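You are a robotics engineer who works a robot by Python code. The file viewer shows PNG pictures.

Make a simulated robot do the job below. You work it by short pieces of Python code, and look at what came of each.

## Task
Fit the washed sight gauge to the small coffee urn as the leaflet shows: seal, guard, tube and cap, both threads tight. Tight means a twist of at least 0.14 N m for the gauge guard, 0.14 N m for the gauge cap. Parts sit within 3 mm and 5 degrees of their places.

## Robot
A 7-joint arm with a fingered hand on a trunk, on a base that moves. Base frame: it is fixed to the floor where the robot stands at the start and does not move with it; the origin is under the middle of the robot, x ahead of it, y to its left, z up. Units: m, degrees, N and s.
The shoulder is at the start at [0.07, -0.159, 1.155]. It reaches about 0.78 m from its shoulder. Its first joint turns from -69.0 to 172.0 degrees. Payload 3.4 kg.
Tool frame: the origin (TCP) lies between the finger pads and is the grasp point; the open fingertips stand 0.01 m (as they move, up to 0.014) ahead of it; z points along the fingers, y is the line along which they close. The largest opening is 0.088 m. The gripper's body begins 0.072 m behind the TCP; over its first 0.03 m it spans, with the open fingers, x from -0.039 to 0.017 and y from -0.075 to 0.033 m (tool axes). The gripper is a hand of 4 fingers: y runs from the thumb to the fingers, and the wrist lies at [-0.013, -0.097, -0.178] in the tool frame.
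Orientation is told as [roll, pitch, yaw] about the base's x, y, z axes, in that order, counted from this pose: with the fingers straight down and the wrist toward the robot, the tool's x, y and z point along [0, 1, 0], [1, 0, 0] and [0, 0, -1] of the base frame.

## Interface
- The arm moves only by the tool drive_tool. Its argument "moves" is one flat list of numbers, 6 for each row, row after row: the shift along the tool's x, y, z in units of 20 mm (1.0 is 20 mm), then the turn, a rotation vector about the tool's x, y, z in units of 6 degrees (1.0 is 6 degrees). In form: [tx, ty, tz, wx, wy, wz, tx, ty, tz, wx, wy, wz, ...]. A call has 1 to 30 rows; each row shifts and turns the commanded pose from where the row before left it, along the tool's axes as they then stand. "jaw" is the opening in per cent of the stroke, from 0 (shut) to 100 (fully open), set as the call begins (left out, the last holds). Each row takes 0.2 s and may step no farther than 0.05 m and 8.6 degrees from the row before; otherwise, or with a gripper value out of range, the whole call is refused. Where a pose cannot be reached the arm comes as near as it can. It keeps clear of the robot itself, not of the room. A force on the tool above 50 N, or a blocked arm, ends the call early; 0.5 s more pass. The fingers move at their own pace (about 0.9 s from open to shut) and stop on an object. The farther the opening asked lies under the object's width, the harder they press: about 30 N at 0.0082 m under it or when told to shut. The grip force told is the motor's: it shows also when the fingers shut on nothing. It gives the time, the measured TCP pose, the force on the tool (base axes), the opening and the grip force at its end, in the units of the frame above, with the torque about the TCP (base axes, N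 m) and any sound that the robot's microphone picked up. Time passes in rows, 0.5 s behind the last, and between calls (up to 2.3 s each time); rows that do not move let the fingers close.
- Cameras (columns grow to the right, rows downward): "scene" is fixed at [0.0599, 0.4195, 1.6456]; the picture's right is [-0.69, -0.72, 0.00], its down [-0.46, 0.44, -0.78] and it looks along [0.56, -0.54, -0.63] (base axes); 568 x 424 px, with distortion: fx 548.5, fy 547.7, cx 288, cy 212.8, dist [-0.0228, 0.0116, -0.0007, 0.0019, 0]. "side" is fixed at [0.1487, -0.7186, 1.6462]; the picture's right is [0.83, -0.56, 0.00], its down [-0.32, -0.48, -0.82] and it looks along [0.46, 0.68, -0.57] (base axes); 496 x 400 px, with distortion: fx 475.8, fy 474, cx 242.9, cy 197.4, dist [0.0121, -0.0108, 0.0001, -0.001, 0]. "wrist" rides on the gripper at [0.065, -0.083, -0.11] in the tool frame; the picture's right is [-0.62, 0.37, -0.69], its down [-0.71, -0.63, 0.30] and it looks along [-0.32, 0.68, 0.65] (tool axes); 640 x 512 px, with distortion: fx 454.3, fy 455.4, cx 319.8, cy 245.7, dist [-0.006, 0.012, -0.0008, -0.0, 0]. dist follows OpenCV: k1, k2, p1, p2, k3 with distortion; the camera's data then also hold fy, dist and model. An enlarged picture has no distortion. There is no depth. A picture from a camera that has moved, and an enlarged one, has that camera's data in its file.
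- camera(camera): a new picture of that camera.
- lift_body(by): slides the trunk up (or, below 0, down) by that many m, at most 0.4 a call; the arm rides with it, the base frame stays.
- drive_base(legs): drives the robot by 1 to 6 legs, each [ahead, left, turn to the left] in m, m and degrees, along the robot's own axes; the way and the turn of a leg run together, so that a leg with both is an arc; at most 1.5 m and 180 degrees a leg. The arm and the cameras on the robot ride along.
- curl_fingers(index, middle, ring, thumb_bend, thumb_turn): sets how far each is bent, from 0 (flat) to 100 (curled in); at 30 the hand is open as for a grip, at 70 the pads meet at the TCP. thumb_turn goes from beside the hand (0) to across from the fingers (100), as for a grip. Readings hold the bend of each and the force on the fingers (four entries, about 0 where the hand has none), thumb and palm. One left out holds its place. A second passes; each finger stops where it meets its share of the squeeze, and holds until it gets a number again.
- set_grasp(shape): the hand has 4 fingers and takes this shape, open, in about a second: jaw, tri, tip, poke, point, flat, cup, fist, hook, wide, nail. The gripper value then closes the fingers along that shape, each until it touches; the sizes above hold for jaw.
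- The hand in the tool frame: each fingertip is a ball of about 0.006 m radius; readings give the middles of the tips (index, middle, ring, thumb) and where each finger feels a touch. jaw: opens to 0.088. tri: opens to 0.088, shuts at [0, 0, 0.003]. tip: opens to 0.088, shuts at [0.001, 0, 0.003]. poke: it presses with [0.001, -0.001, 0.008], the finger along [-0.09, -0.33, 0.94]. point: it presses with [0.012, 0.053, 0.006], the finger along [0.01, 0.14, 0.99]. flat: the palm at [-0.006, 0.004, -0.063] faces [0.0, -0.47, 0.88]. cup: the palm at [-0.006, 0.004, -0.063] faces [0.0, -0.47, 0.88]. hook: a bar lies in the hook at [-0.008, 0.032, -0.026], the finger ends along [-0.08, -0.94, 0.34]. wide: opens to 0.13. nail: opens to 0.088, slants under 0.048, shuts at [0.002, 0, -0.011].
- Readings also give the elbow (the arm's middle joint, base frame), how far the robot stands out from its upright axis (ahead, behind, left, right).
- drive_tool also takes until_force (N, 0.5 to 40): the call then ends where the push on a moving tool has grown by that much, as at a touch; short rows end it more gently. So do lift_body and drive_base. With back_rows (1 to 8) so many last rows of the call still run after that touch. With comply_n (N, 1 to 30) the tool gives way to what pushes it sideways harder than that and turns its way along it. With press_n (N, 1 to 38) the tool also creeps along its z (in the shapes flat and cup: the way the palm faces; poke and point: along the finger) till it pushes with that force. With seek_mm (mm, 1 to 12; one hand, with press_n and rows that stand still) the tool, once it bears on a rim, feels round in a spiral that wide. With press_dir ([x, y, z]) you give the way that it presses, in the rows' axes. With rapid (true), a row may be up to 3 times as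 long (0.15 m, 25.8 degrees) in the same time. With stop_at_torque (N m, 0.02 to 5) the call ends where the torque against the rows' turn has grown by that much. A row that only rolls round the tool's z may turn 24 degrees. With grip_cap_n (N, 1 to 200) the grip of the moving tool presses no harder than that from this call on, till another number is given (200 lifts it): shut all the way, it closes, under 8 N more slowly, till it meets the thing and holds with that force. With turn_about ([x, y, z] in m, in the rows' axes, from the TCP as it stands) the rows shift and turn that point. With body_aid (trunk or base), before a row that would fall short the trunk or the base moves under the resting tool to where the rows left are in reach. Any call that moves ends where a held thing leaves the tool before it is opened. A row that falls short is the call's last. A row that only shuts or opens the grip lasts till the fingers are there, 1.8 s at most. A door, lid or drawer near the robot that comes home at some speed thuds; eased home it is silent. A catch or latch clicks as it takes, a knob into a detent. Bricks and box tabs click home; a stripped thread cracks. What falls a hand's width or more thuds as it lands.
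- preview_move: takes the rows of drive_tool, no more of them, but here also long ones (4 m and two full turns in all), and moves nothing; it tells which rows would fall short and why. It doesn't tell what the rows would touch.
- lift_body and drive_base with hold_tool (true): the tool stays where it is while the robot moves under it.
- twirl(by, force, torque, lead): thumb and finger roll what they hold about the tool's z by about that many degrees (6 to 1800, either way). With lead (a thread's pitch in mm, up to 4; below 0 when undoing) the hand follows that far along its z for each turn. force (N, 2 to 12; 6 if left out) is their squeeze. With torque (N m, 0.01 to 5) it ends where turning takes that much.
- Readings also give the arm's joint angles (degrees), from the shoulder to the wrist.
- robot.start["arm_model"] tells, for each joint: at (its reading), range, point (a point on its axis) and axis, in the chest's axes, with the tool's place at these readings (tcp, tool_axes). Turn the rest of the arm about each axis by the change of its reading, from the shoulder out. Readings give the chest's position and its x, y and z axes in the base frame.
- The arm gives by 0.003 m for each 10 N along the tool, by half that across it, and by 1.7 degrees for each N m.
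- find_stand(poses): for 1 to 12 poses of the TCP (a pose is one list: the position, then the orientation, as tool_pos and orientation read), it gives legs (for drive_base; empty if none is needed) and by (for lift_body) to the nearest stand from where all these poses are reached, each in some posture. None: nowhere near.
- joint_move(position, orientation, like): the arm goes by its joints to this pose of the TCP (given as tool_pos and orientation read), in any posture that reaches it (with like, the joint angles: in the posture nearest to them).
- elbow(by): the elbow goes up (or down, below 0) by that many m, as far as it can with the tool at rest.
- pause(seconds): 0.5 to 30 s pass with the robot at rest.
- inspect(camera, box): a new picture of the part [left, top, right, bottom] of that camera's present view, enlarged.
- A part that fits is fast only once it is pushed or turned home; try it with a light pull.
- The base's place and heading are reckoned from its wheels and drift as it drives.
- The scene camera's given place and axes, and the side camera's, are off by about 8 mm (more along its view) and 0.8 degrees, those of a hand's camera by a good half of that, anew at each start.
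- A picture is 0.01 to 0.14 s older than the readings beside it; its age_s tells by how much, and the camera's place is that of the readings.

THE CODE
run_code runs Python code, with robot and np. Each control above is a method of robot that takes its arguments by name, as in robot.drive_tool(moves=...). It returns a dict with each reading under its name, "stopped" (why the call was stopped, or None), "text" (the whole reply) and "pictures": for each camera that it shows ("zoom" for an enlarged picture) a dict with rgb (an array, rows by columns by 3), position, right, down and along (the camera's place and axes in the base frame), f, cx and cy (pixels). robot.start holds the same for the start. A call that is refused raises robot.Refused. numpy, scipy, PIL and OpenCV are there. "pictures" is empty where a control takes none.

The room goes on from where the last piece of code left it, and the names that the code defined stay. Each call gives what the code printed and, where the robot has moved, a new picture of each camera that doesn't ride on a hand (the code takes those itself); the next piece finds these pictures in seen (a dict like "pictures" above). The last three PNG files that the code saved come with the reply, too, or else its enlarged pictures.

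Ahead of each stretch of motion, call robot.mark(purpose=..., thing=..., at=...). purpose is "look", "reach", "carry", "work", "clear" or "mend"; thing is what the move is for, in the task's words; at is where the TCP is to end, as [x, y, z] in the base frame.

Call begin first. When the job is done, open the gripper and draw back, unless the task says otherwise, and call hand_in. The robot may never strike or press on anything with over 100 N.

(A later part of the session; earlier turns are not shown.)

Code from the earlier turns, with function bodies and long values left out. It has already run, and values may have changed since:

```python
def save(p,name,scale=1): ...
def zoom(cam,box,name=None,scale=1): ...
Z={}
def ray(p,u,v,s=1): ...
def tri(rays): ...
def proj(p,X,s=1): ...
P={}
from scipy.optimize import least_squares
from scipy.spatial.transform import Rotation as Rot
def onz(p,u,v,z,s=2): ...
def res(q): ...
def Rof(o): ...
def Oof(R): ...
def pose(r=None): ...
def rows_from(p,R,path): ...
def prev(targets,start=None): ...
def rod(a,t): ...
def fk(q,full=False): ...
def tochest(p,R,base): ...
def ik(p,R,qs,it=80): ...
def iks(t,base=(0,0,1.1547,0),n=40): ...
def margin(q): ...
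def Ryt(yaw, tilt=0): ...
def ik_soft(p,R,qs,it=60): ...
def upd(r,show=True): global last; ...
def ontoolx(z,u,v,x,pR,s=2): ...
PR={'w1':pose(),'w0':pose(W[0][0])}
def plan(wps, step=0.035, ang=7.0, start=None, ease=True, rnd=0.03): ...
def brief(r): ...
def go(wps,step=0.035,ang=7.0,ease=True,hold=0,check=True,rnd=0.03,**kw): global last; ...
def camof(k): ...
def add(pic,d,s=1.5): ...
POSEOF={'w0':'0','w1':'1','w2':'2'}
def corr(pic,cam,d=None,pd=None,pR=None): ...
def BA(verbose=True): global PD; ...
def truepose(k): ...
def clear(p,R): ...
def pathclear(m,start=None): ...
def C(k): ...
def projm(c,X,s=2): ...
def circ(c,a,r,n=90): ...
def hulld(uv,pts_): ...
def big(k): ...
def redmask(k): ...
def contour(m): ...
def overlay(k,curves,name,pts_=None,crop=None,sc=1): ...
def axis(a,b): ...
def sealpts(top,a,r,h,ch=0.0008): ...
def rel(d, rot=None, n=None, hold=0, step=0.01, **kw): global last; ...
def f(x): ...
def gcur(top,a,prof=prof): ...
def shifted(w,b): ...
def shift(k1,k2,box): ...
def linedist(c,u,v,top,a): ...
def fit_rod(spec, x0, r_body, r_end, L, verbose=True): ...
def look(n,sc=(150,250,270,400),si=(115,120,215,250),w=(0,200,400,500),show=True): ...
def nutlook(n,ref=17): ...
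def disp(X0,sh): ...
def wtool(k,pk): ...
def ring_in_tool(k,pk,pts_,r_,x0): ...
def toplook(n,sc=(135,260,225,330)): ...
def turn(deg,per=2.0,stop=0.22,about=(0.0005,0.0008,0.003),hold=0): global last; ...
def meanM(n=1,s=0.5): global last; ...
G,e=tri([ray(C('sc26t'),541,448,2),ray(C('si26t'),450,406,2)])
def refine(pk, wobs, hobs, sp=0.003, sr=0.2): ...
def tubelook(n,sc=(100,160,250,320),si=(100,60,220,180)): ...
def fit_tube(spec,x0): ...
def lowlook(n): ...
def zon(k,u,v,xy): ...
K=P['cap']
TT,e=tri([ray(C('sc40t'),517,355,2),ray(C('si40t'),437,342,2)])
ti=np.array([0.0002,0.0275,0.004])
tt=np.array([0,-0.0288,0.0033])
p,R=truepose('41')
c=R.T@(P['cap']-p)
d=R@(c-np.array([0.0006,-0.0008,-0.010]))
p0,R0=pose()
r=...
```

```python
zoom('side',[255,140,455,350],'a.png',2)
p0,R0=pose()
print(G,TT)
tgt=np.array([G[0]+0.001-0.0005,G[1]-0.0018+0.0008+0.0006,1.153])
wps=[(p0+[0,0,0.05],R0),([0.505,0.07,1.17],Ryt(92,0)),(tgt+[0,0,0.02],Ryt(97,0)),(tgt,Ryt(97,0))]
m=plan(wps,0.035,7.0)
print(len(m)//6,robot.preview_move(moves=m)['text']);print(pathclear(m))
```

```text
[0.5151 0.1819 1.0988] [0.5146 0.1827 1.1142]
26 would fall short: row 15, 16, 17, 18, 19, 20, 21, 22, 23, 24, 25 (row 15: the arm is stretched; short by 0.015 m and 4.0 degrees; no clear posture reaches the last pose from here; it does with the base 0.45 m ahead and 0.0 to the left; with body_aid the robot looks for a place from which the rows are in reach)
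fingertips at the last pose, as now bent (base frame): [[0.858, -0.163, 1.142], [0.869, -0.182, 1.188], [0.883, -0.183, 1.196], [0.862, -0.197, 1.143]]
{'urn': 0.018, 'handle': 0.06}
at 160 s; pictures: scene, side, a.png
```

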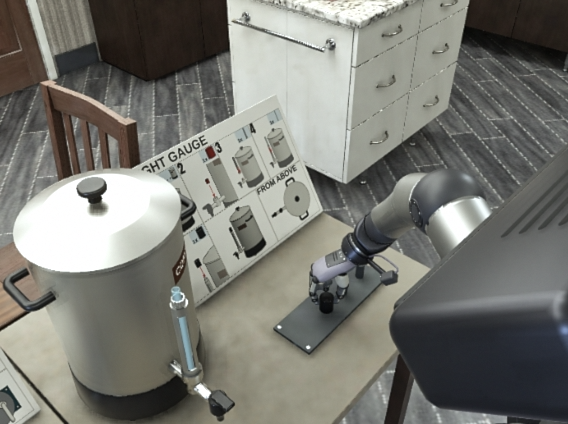

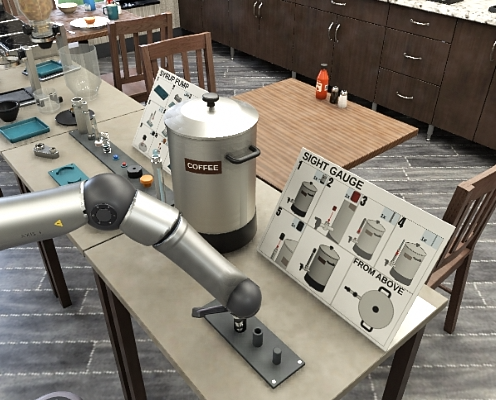

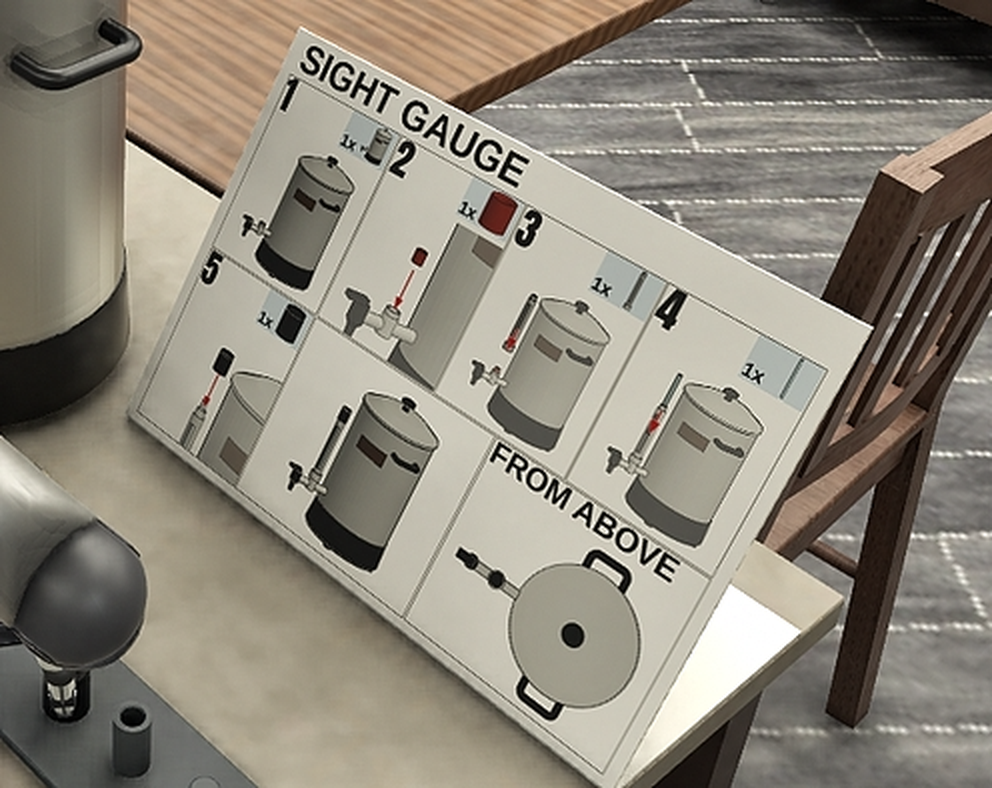

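```python
print(pose())
print(np.array(m).reshape(-1,6).round(2))
for mm in ([0,0,0,0,0,0],[1,0,0,0,0,0],[0,1,0,0,0,0],[0,0,-1,0,0,0]):
    print(mm,robot.preview_move(moves=mm)['text'])
```

```text
(array([ 0.5337, -0.14  ,  0.8318]), array([[-0.4894, -0.8719, -0.0166],
       [-0.872 ,  0.4891,  0.0173],
       [-0.0069,  0.0229, -0.9997]]))
[[-0.    0.   -0.17  0.01 -0.01  0.57]
 [-0.    0.01 -0.34  0.01 -0.01  1.14]
 [-0.    0.01 -0.34  0.01 -0.01  1.14]
 [-0.    0.01 -0.34  0.01 -0.01  1.14]
 [-0.    0.01 -0.34  0.01 -0.01  1.14]
 [-0.    0.01 -0.34  0.01 -0.01  1.14]
 [-0.    0.02 -0.36  0.01 -0.01  1.14]
 [-0.04  0.29 -0.6   0.01 -0.01  0.74]
 [-0.04  0.64 -0.92 -0.    0.02 -1.14]
 [-0.15  0.79 -1.06 -0.    0.02 -1.14]
 [-0.24  0.77 -1.06 -0.    0.02 -1.14]
 [-0.33  0.73 -1.06 -0.    0.02 -1.14]
 [-0.41  0.69 -1.06 -0.    0.02 -1.14]
 [-0.49  0.64 -1.06 -0.    0.02 -1.14]
 [-0.56  0.57 -1.06 -0.    0.02 -1.14]
 [-0.62  0.5  -1.07 -0.    0.02 -1.14]
 [-0.68  0.43 -1.07 -0.    0.02 -1.14]
 [-0.72  0.34 -1.07 -0.    0.02 -1.14]
 [-0.75  0.25 -1.07 -0.    0.02 -1.14]
 [-0.78  0.16 -1.07 -0.    0.02 -1.14]
 [-0.89  0.03 -0.96 -0.    0.02 -1.14]
 [-1.34 -0.32 -0.42 -0.    0.01 -0.47]
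 [-1.62 -0.56 -0.06 -0.    0.   -0.25]
 [-1.6  -0.6  -0.05 -0.    0.   -0.25]
 [-0.81 -0.34  0.38 -0.    0.   -0.13]
 [-0.   -0.01  0.59  0.    0.    0.  ]]
[0, 0, 0, 0, 0, 0] every row is in reach
fingertips at the last pose, as now bent (base frame): [[0.545, -0.127, 0.829], [0.537, -0.147, 0.875], [0.546, -0.159, 0.883], [0.522, -0.154, 0.83]]
[1, 0, 0, 0, 0, 0] every row is in reach
fingertips at the last pose, as now bent (base frame): [[0.529, -0.114, 0.829], [0.522, -0.135, 0.875], [0.531, -0.146, 0.883], [0.507, -0.141, 0.83]]
[0, 1, 0, 0, 0, 0] every row is in reach
fingertips at the last pose, as now bent (base frame): [[0.558, -0.112, 0.829], [0.55, -0.132, 0.875], [0.559, -0.143, 0.883], [0.535, -0.139, 0.83]]
[0, 0, -1, 0, 0, 0] every row is in reach
fingertips at the last pose, as now bent (base frame): [[0.545, -0.127, 0.849], [0.537, -0.147, 0.895], [0.546, -0.159, 0.903], [0.522, -0.154, 0.85]]
at 160 s; pictures: scene, side
```

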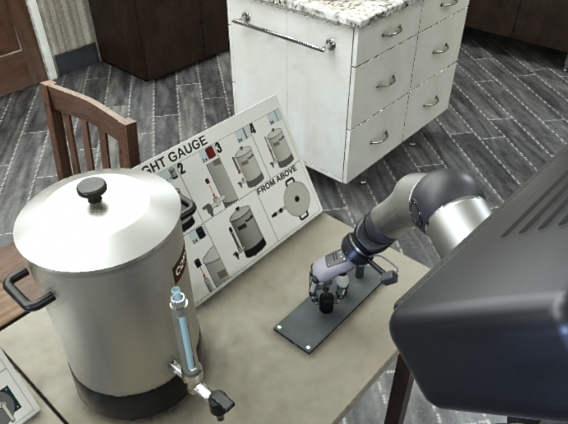

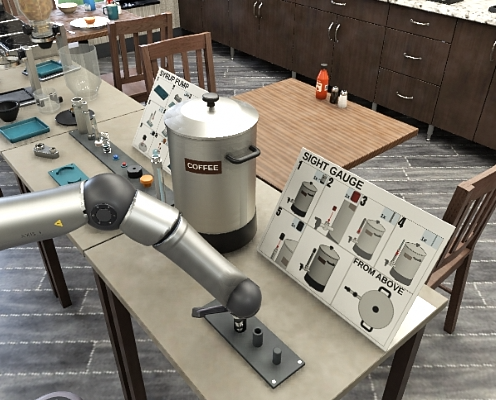

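```python
R0=np.array([[0,1,0],[1,0,0],[0,0,-1]],float)
PR['42']=pose()
pa,Ra=pose();print(pa,Ra,Oof(Ra))
print(PR['41'][1])
tgt=np.array([G[0]+0.0005,G[1]-0.0004,1.153])
wps=[(pa+[0,0,0.05],Ra),([0.505,0.07,1.17],Ryt(92,0)),(tgt+[0,0,0.02],Ryt(97,0)),(tgt,Ryt(97,0))]
m=plan(wps,0.035,7.0)
print(len(m)//6,robot.preview_move(moves=m)['text']);print(pathclear(m))
# the cap's place in the hand
top42=[(600,349),(650,363),(700,405),(735,465),(749,540),(741,610),(720,652),(545,368),(520,420),(513,490),(526,560),(555,618)]
print(ring_in_tool('w42','42',np.array(top42,float),0.013,np.array([0,0,-0.01])))
```

```text
[ 0.5337 -0.14    0.8318] [[-0.7683  0.6401 -0.0034]
 [ 0.6401  0.7683  0.0096]
 [ 0.0087  0.0052 -0.9999]] [ 0.5 -0.3 50.2]
[[-0.7694  0.6388  0.0047]
 [ 0.6388  0.7694  0.0029]
 [-0.0017  0.0052 -1.    ]]
17 every row is in reach
fingertips at the last pose, as now bent (base frame): [[0.515, 0.2, 1.148], [0.524, 0.181, 1.194], [0.538, 0.18, 1.202], [0.519, 0.165, 1.149]]
{'urn': 0.032, 'handle': 0.079}
(array([ 0.0025, -0.0038, -0.0154]), array([ 0.2, -4.1, -3.6, -1.1, -0.9,  1.8,  4.1,  7.7,  1.5, -2.3, -3.1, -3.2]))
at 160 s; pictures: scene, side
```

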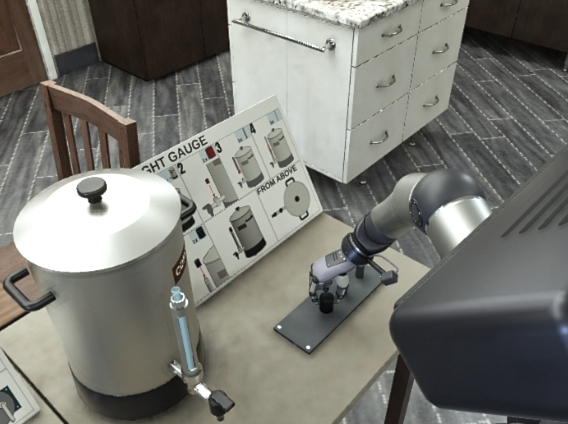

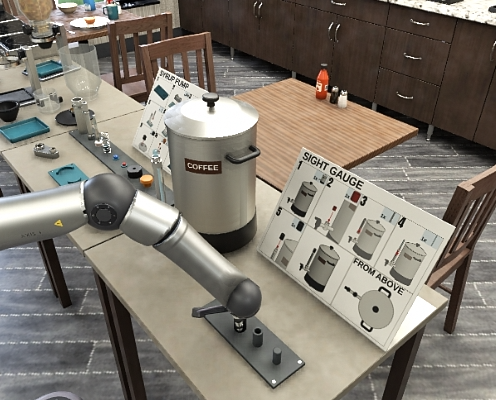

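```python
robot.mark(purpose='carry',thing='gauge cap',at=[0.5156,0.1815,1.118])
wps=[(pa+[0,0,0.065],Ra),([0.505,0.07,1.17],Ryt(92,0)),(tgt+[0,0,0.02],Ryt(97,0)),(tgt,Ryt(97,0))]
r=go(wps,step=0.03,rnd=0.025)
print(r['text'])
PR['43']=pose()
Z['w43']=zoom('wrist',[160,200,480,456],'a.png',2);POSEOF['w43']='43'
Z['sc43t']=zoom('scene',[125,230,235,315],'b.png',2)
Z['si43t']=zoom('side',[105,100,205,180],'c.png',2)
```

```text
{'time_s': 164.9, 'stopped': None, 'tool_pos': [0.5179, 0.1832, 1.15], 'orientation': [-0.1, 0.2, 96.8], 'contact_force': [0.1, 0.8, -0.8], 'moment': [-0.02, -0.02, -0.02], 'grip_width': 0.0204, 'grasp_force': 9.7, 'finger forces': [9.8, 0.0, 0.0, 0.1, 9.8, 0.0], 'joint angles': [145.4, -12.8, -6.1, 68.4, -129.1, 84.8, 76.4]}
fingertips: [[-0.0007, 0.0162, 0.0025], [-0.0072, -0.0018, -0.0485], [-0.022, -0.0027, -0.0568], [-0.0011, -0.0187, 0.0029]] | touch: [[-0.0005, 0.0126, 0.0025], -, -, [-0.002, -0.014, 0.0029]] | joints allow a turn about the tool's z of: [30.0, -40.0] | chest position: [0.0013, 0.1886, 1.1553]
time_s: 164.9
tool_pos: [0.5179, 0.1832, 1.15]
orientation: [-0.1, 0.2, 96.8]
contact_force: [0.1, 0.8, -0.8]
moment: [-0.02, -0.02, -0.02]
grip_width: 0.0204
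grasp_force: 9.7
shape: tip
bend: [60.0, 100.0, 100.0, 60.0, 100.0]
finger forces: [9.8, 0.0, 0.0, 0.1, 9.8, 0.0]
fingertips: [[-0.0007, 0.0162, 0.0025], [-0.0072, -0.0018, -0.0485], [-0.022, -0.0027, -0.0568], [-0.0011, -0.0187, 0.0029]]
touch: [[-0.0005, 0.0126, 0.0025], -, -, [-0.002, -0.014, 0.0029]]
joint angles: [145.4, -12.8, -6.1, 68.4, -129.1, 84.8, 76.4]
elbow: [0.2487, 0.0894, 1.3646]
joints allow a turn about the tool's z of: [30.0, -40.0]
trunk travel left (down, up): [-0.779, 0.061]
robot x, y, heading: [0.0027, 0.1886, -0.3]
stands out: [0.584, 0.225, 0.228, 0.229]
chest position: [0.0013, 0.1886, 1.1553]
chest axes: [[1.0, -0.0027, -0.0008], [0.0027, 1.0, 0.0006], [0.0008, -0.0006, 1.0]]
at 165 s; pictures: scene, side, a.png, b.png, c.png
```

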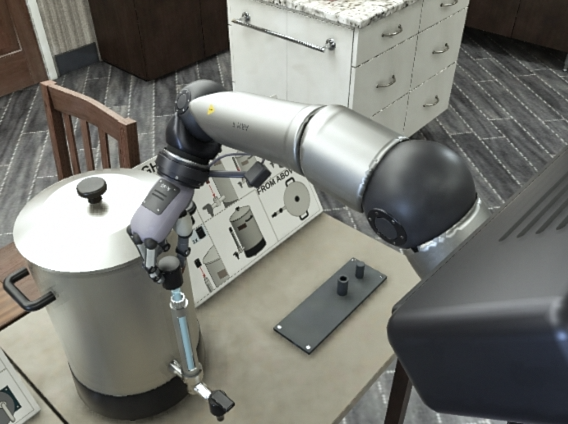

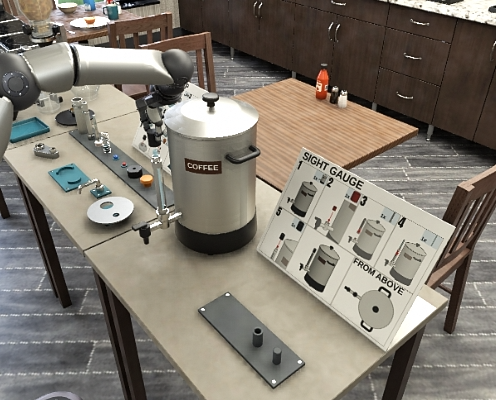

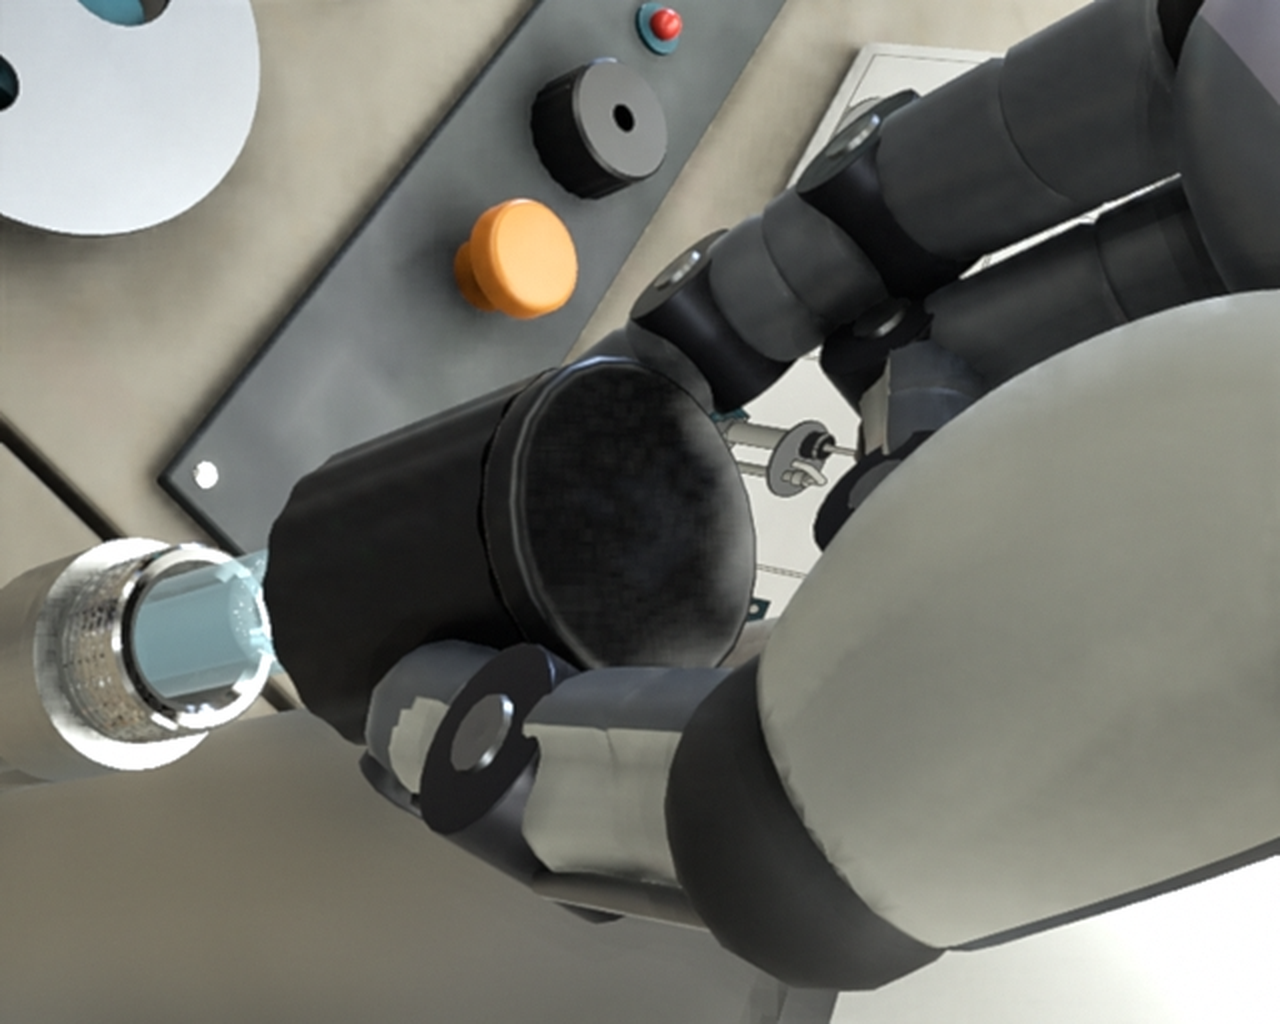

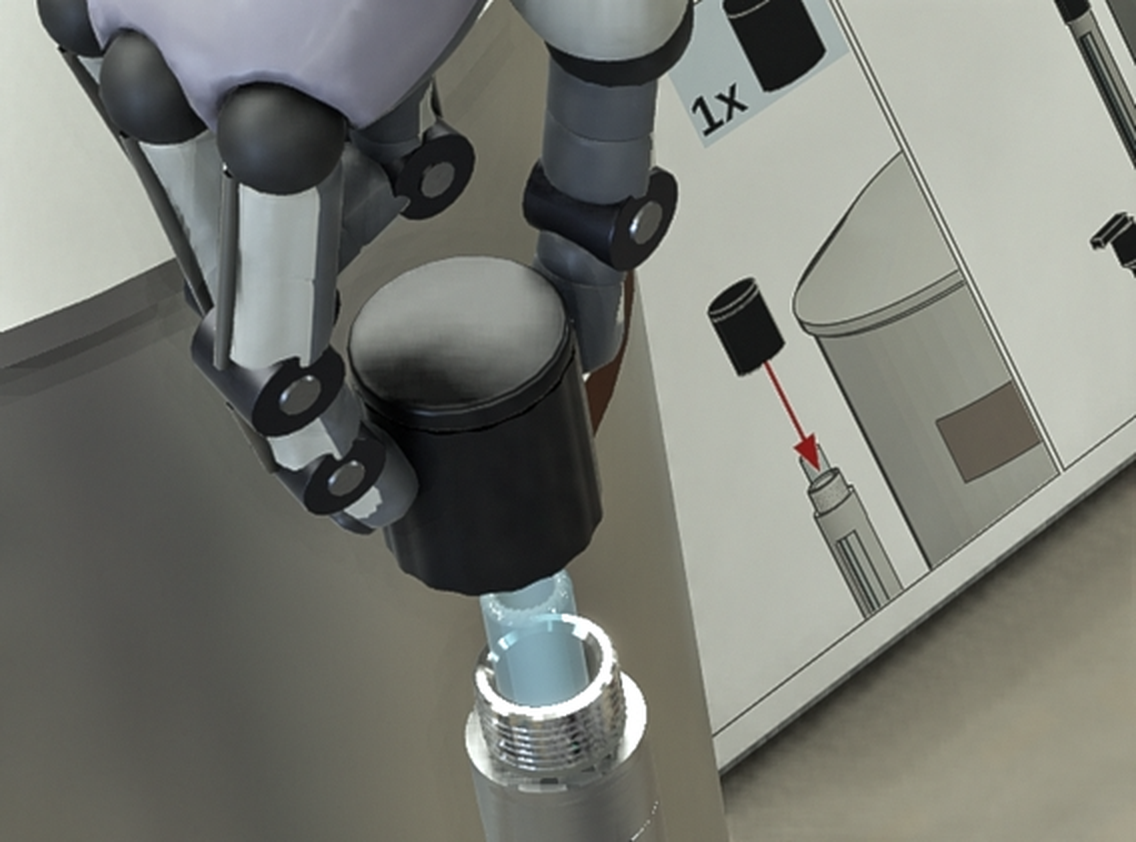

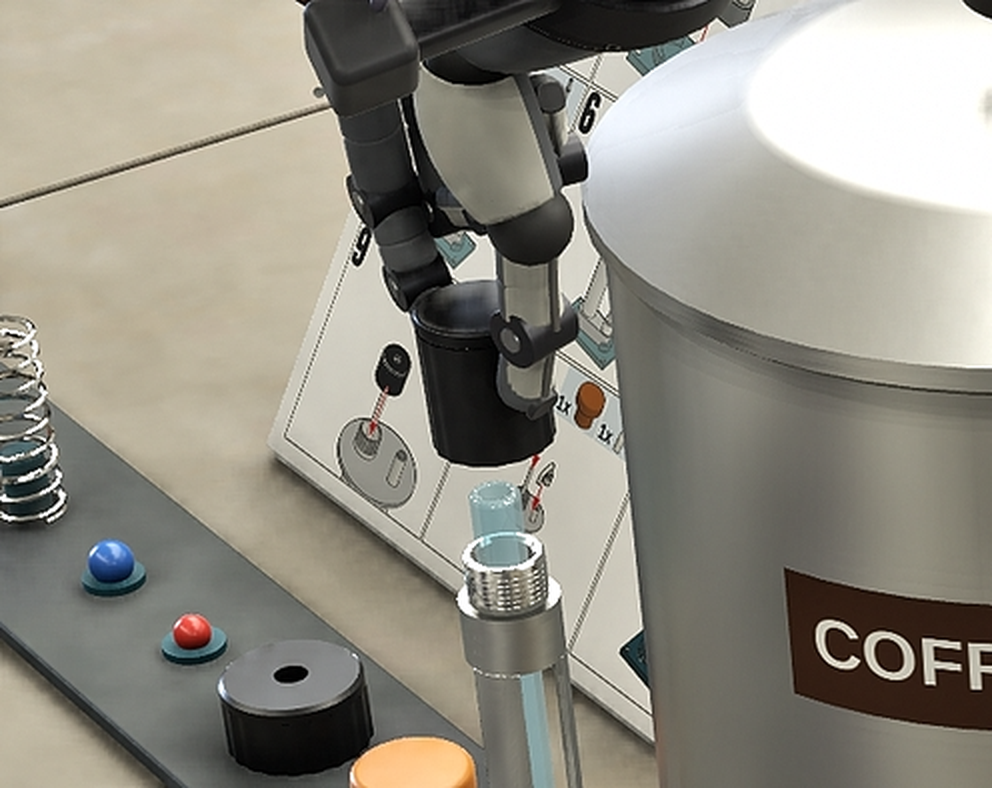

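```python
def capmodel(b,a,rb=0.0141,H=0.034,rt=0.0132):
    a=np.array([a[0],a[1],1.0]);a/=np.linalg.norm(a);b=np.array(b)
    return [circ(b,a,rb),circ(b+a*(H-0.004),a,rb),circ(b+a*H,a,rt)]
o41={'sc41':[(565,441),(510,457),(620,455),(478,520),(473,630),(490,678),(560,708),(620,686),(646,635),(654,515)],
     'si41':[(405,510),(405,625),(430,652),(470,662),(515,652),(538,625),(539,505),(525,472)]}
def fitcap(obs,x0,dims=None,free_axis=True):
    def f(x):
        dm=dims if dims is not None else x[5:8]
        M=np.vstack(capmodel(x[:3],x[3:5],*dm));r=[]
        for k,pp in obs.items(): r+=list(hulld(projm(C(k),M),np.array(pp,float)))
        r+=list(x[3:5]/(0.05 if free_axis else 1e-4))
        if dims is None: r+=list((x[5:8]-[0.014,0.034,0.013])/0.002)
        return np.array(r)
    s=least_squares(f,x0,x_scale=0.001);return s.x,s.fun.round(1)
x,res=fitcap(o41,np.r_[K[0],K[1],K[2]-0.034,0,0,0.014,0.034,0.013],free_axis=False);print(x,res);CD=x[5:8]
o43={'sc43t':[(470,256),(400,277),(530,270),(563,297),(348,350),(385,530),(398,563),(420,580),(470,594),(530,582),(575,557),(602,520),(594,440)],
     'si43t':[(480,281),(440,288),(412,315),(416,345),(425,400),(433,450),(450,461),(480,465),(520,460),(545,449),(556,432)]}
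xc,res=fitcap(o43,np.r_[G[0],G[1],1.126,0,0],CD);print(xc,res)
Gn,e_=tri([ray(C('sc43t'),545,666,2),ray(C('si43t'),503,552,2)]);print('G',Gn,e_,G)
print('bottom - G',(xc[:3]-Gn)*1000,'tilt deg',np.degrees(xc[3:5]))
cur=[(c_,(255,0,0)) for c_ in capmodel(xc[:3],xc[3:5],*CD)]+[(circ(Gn,[0,0,1],0.0093),(0,255,0)),(circ([Gn[0],Gn[1],xc[2]],[0,0,1],CD[0]),(0,255,0))]
overlay('sc43t',cur,'b.png',crop=(300,220,700,842),sc=2);overlay('si43t',cur,'c.png',crop=(380,250,620,700),sc=2)
```

```text
[ 0.5325 -0.139   0.8085  0.     -0.      0.0143  0.0329  0.0137] [-0.3 -1.5  1.2  0.2 -0.6  0.3  1.6 -2.8 -0.3  0.2 -0.9  2.6  0.3 -1.5  0.6  0.8 -0.1  0.8  0.  -0.   0.1 -0.5  0.4]
[ 0.5173  0.1837  1.1285 -0.0362  0.0279] [ 1.1 -0.1 -1.4  0.7  0.2 -1.5  0.2 -0.6 -0.3 -3.1 -1.6 -0.4 -2.3 -2.2 -0.2  1.3  0.4  1.3  3.3  1.7  0.5  1.1  1.5 -1.5 -0.7  0.6]
G [0.5149 0.1821 1.099 ] [np.float64(0.00020414125714788013), np.float64(0.00020414125714786002)] [0.5151 0.1819 1.0988]
bottom - G [ 2.3803  1.6907 29.5483] tilt deg [-2.0767  1.6003]
at 165 s; pictures: b.png, c.png
```

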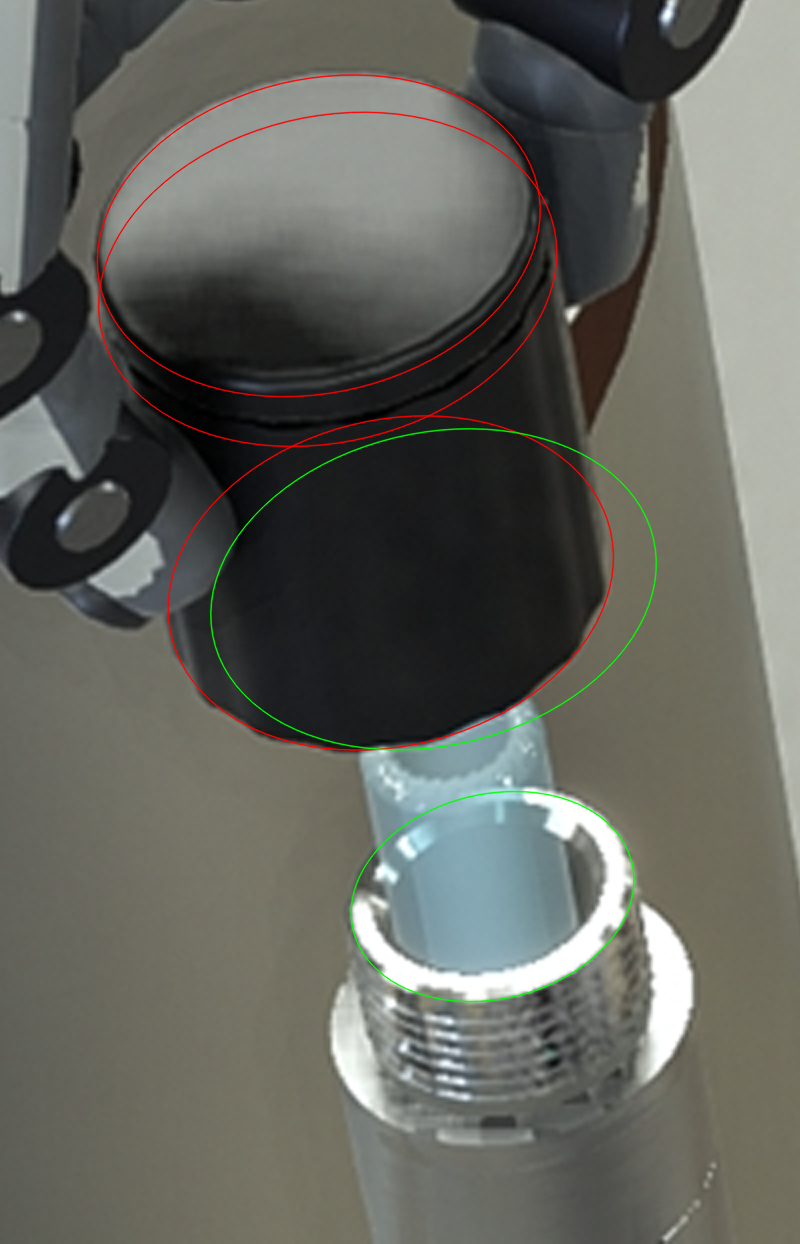

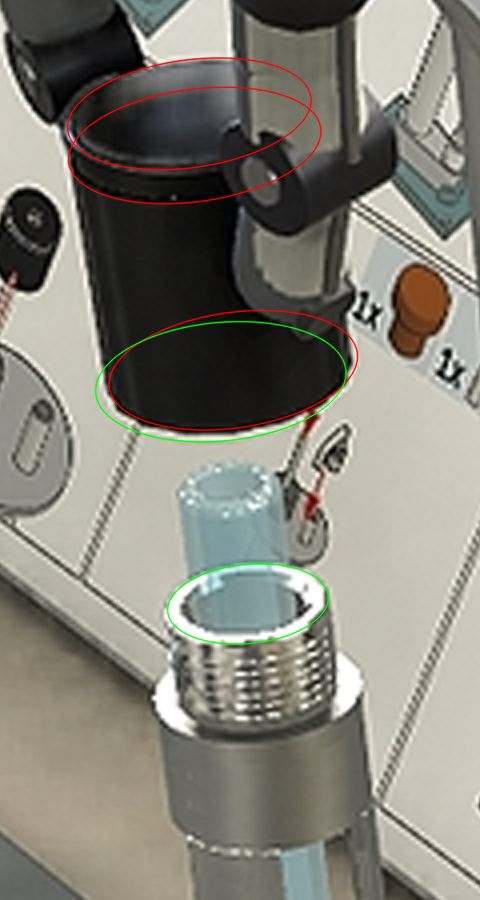

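```python
xv,res=fitcap(o43,np.r_[G[0],G[1],1.126,0,0],CD,free_axis=False);print((xv[:3]-Gn)*1000,res)
off=(0.6*(xc[:3]-Gn)+0.4*(xv[:3]-Gn));print(off*1000)
pa,Ra=pose()
Rn=Rot.from_rotvec(np.radians([0.7,0.9,0])).as_matrix()@Ra
# turning the hand about the TCP swings the cap's mouth (22 mm below) a little
sw=(Rot.from_rotvec(np.radians([0.7,0.9,0])).as_matrix()-np.eye(3))@np.array([0,0,-0.022]);print(sw*1000)
dxy=np.r_[-off[:2]-sw[:2],0]
r=go([(pa+dxy+[0,0,-0.008],Rn),(pa+dxy+[0,0,-0.0225],Rn)],step=0.005,rnd=0.003,until_force=2.5)
PR['44']=pose()
Z['w44']=zoom('wrist',[160,200,480,456],'a.png',2);POSEOF['w44']='44'
Z['sc44t']=zoom('scene',[125,245,235,330],'b.png',2)
Z['si44t']=zoom('side',[115,115,195,185],'c.png',2)
```

```text
[ 1.8234  2.1162 29.5492] [ 0.1 -1.1 -3.4 -1.3  0.7 -2.6 -1.8 -2.2 -1.  -3.6 -2.5 -1.  -2.  -2.4 -0.7  4.3  2.3  0.5  1.9  1.9  0.6  0.6  1.4  0.6 -0.   0.1]
[ 2.1575  1.8609 29.5486]
[-0.3456  0.2688  0.0044]
{'time_s': 166.6, 'stopped': None, 'tool_pos': [0.5151, 0.1818, 1.1293], 'orientation': [0.9, -0.5, 96.7], 'contact_force': [0.6, -0.3, -1.1], 'moment': [0.02, 0.01, -0.01], 'grip_width': 0.0204, 'grasp_force': 10.5, 'finger forces': [9.8, 0.0, 0.0, 0.0, 9.7, 0.0], 'joint angles': [144.2, -11.7, -4.7, 71.1, -130.1, 82.3, 74.8]}
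fingertips: [[-0.0007, 0.0162, 0.0025], [-0.0072, -0.0018, -0.0485], [-0.022, -0.0027, -0.0568], [-0.0011, -0.0187, 0.0029]] | touch: [[0.0006, 0.0129, 0.0029], -, -, [-0.0007, -0.0139, 0.0037]] | joints allow a turn about the tool's z of: [30.0, -50.0] | chest position: [0.0013, 0.1885, 1.1557]
at 167 s; pictures: scene, side, a.png, b.png, c.png
```

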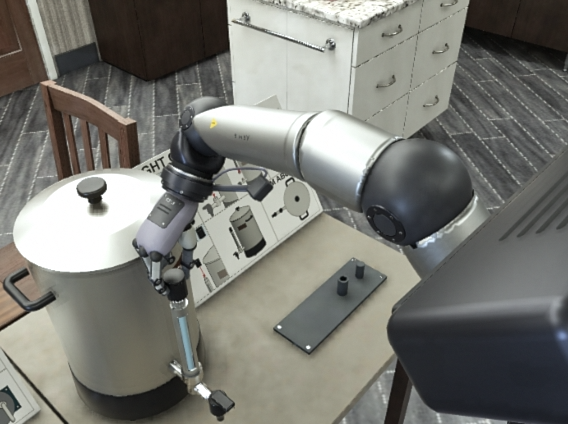

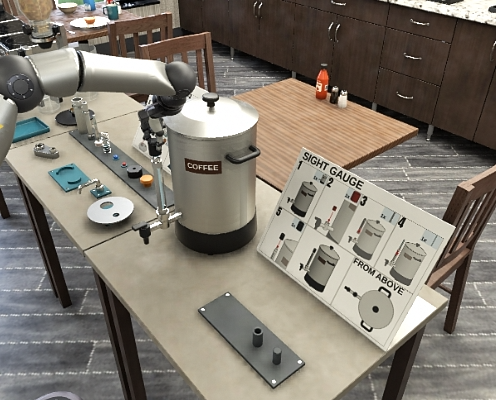

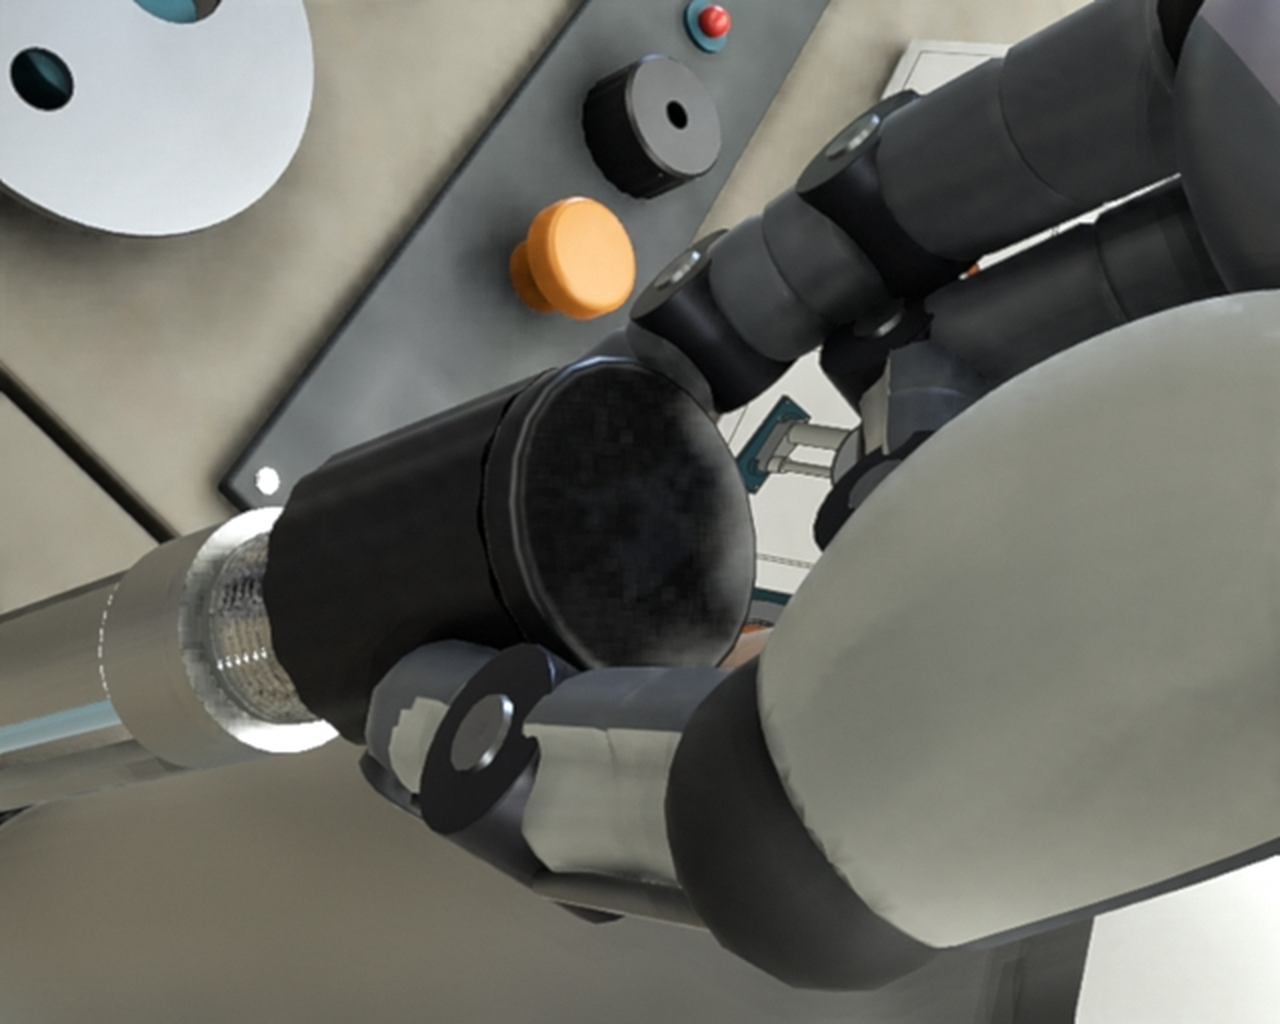

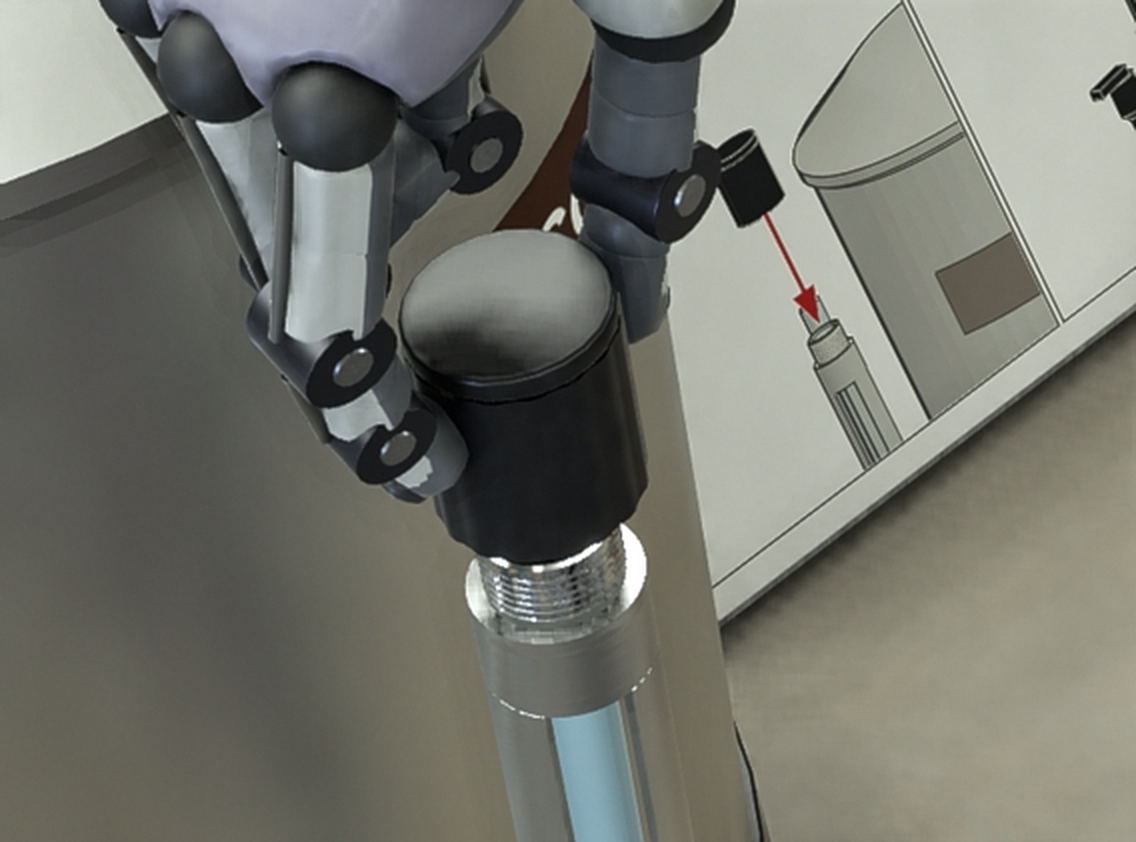

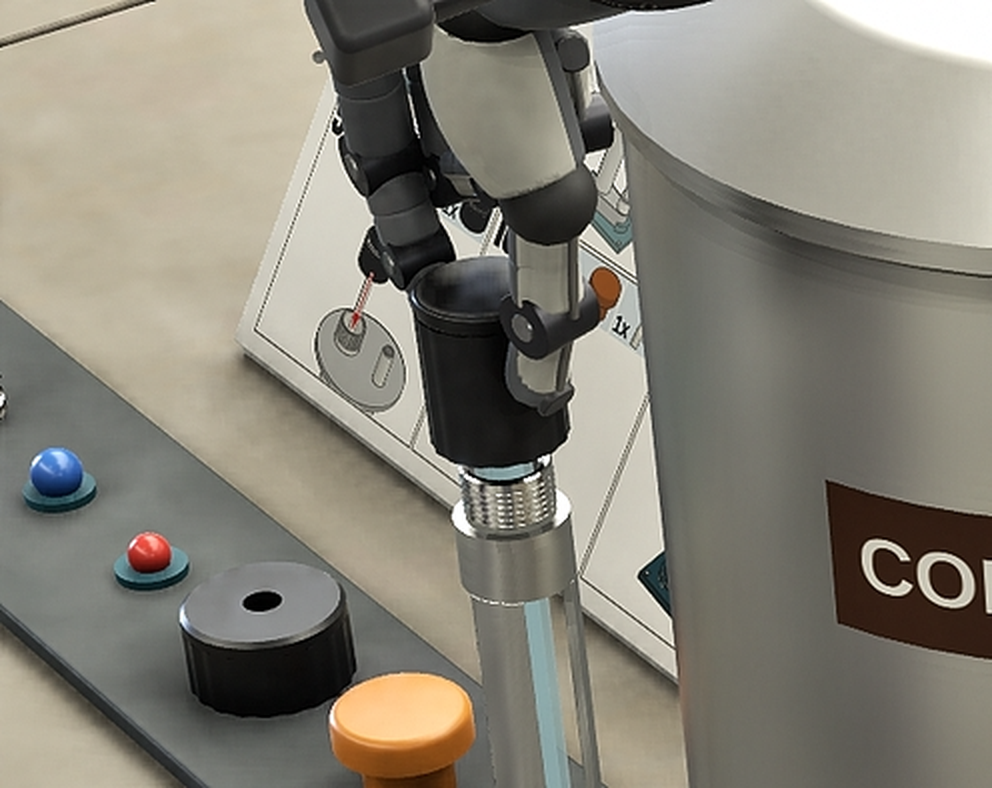

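```python
o44={'sc44t':[(520,229),(450,250),(580,244),(609,271),(399,320),(434,500),(447,531),(475,552),(520,563),(580,550),(622,523),(647,485),(639,410)],
     'si44t':[(485,257),(440,265),(410,292),(413,322),(423,390),(431,445),(450,461),(485,467),(525,462),(555,450),(570,430)]}
xc,res=fitcap(o44,np.r_[G[0],G[1],1.106,0,0],CD);print((xc[:3]-Gn)*1000,np.degrees(xc[3:5]),res)
xv,res=fitcap(o44,np.r_[G[0],G[1],1.106,0,0],CD,free_axis=False);print((xv[:3]-Gn)*1000,res)
cur=[(c_,(255,0,0)) for c_ in capmodel(xc[:3],xc[3:5],*CD)]+[(circ(Gn-[0,0,0.011],[0,0,1],0.012),(0,255,0)),(circ([Gn[0],Gn[1],xc[2]],[0,0,1],CD[0]),(0,255,0))]
overlay('sc44t',cur,'b.png',crop=(350,200,720,742),sc=2);overlay('si44t',cur,'c.png',crop=(380,230,620,650),sc=2)
```

```text
[-0.0173 -0.4472  7.3544] [-0.9638  0.8649] [ 2.1  0.5 -0.2  0.1  0.4 -1.3 -0.4 -0.2  0.7 -1.6 -1.9 -0.9 -1.9 -2.   0.2  1.9  0.3  0.8  2.1  2.1  1.5  1.   1.4 -1.3 -0.3  0.3]
[-0.278  -0.217   7.3557] [ 1.6 -0.  -1.3 -1.   0.8 -2.  -1.5 -1.   0.3 -1.9 -2.3 -1.1 -1.7 -2.1 -0.   3.5  1.5  0.4  1.   2.1  1.4  0.8  1.3 -0.2 -0.   0.1]
at 167 s; pictures: b.png, c.png
```

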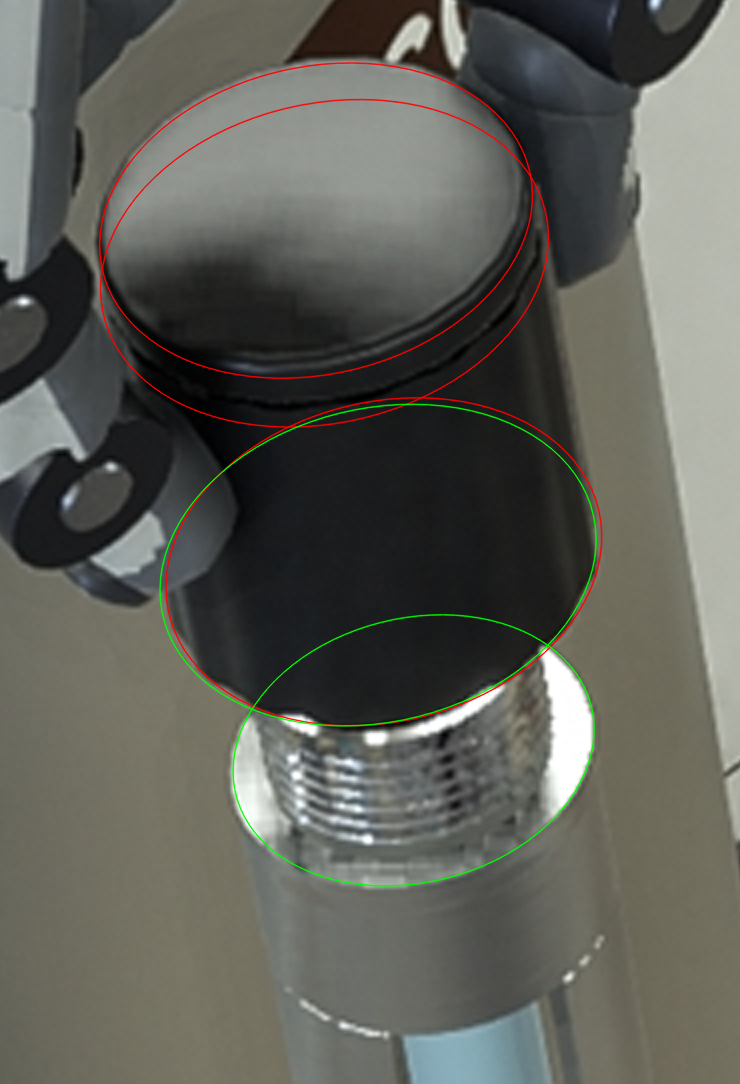

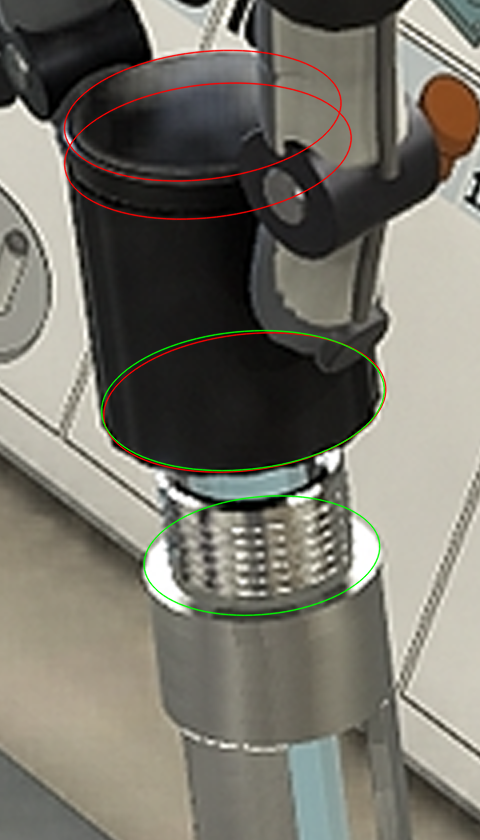

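```python
r=rel([0.0002,0.0004,-0.015],n=12,until_force=3)
def caplook(n):
    PR[str(n)]=pose()
    Z['w%d'%n]=zoom('wrist',[160,200,480,456],'a.png',2);POSEOF['w%d'%n]=str(n)
    Z['sc%dt'%n]=zoom('scene',[125,245,235,330],'b.png',2)
    Z['si%dt'%n]=zoom('side',[115,115,195,185],'c.png',2)
caplook(45);print(r['text'])
```

```text
{'time_s': 169.8, 'stopped': "stopped in row 12: the force on the tool changed by as much as was asked; the commanded pose now lies on the row's line, as far along as the tool got", 'tool_pos': [0.5156, 0.1808, 1.1152], 'orientation': [1.1, -0.4, 96.8], 'contact_force': [0.7, -0.7, -0.1], 'moment': [0.01, 0.02, 0.05], 'grip_width': 0.0204, 'grasp_force': 10.5, 'finger forces': [10.1, 0.0, 0.0, 0.1, 9.5, 0.0], 'joint angles': [143.5, -11.8, -4.6, 72.7, -129.6, 80.7, 73.2]}
fingertips: [[-0.0007, 0.0162, 0.0025], [-0.0072, -0.0018, -0.0485], [-0.022, -0.0027, -0.0568], [-0.0011, -0.0187, 0.0029]] | touch: [[0.0004, 0.0134, 0.0022], -, -, [-0.0007, -0.0139, 0.0033]] | joints allow a turn about the tool's z of: [30.0, -50.0] | chest position: [0.0016, 0.1889, 1.1557] | stopped in row 12: the force on the tool changed by as much as was asked; the commanded pose now lies on the row's line, as far along as the tool got
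time_s: 169.8
tool_pos: [0.5156, 0.1808, 1.1152]
orientation: [1.1, -0.4, 96.8]
contact_force: [0.7, -0.7, -0.1]
moment: [0.01, 0.02, 0.05]
grip_width: 0.0204
grasp_force: 10.5
shape: tip
bend: [60.0, 100.0, 100.0, 60.0, 100.0]
finger forces: [10.1, 0.0, 0.0, 0.1, 9.5, 0.0]
fingertips: [[-0.0007, 0.0162, 0.0025], [-0.0072, -0.0018, -0.0485], [-0.022, -0.0027, -0.0568], [-0.0011, -0.0187, 0.0029]]
touch: [[0.0004, 0.0134, 0.0022], -, -, [-0.0007, -0.0139, 0.0033]]
joint angles: [143.5, -11.8, -4.6, 72.7, -129.6, 80.7, 73.2]
elbow: [0.2574, 0.0846, 1.3614]
joints allow a turn about the tool's z of: [30.0, -50.0]
trunk travel left (down, up): [-0.779, 0.061]
robot x, y, heading: [0.0027, 0.1886, -0.3]
stands out: [0.588, 0.225, 0.228, 0.229]
chest position: [0.0016, 0.1889, 1.1557]
chest axes: [[1.0, -0.0027, -0.0011], [0.0027, 1.0, 0.0003], [0.0011, -0.0003, 1.0]]
stopped in row 12: the force on the tool changed by as much as was asked; the commanded pose now lies on the row's line, as far along as the tool got
at 170 s; pictures: scene, side, a.png, b.png, c.png
```

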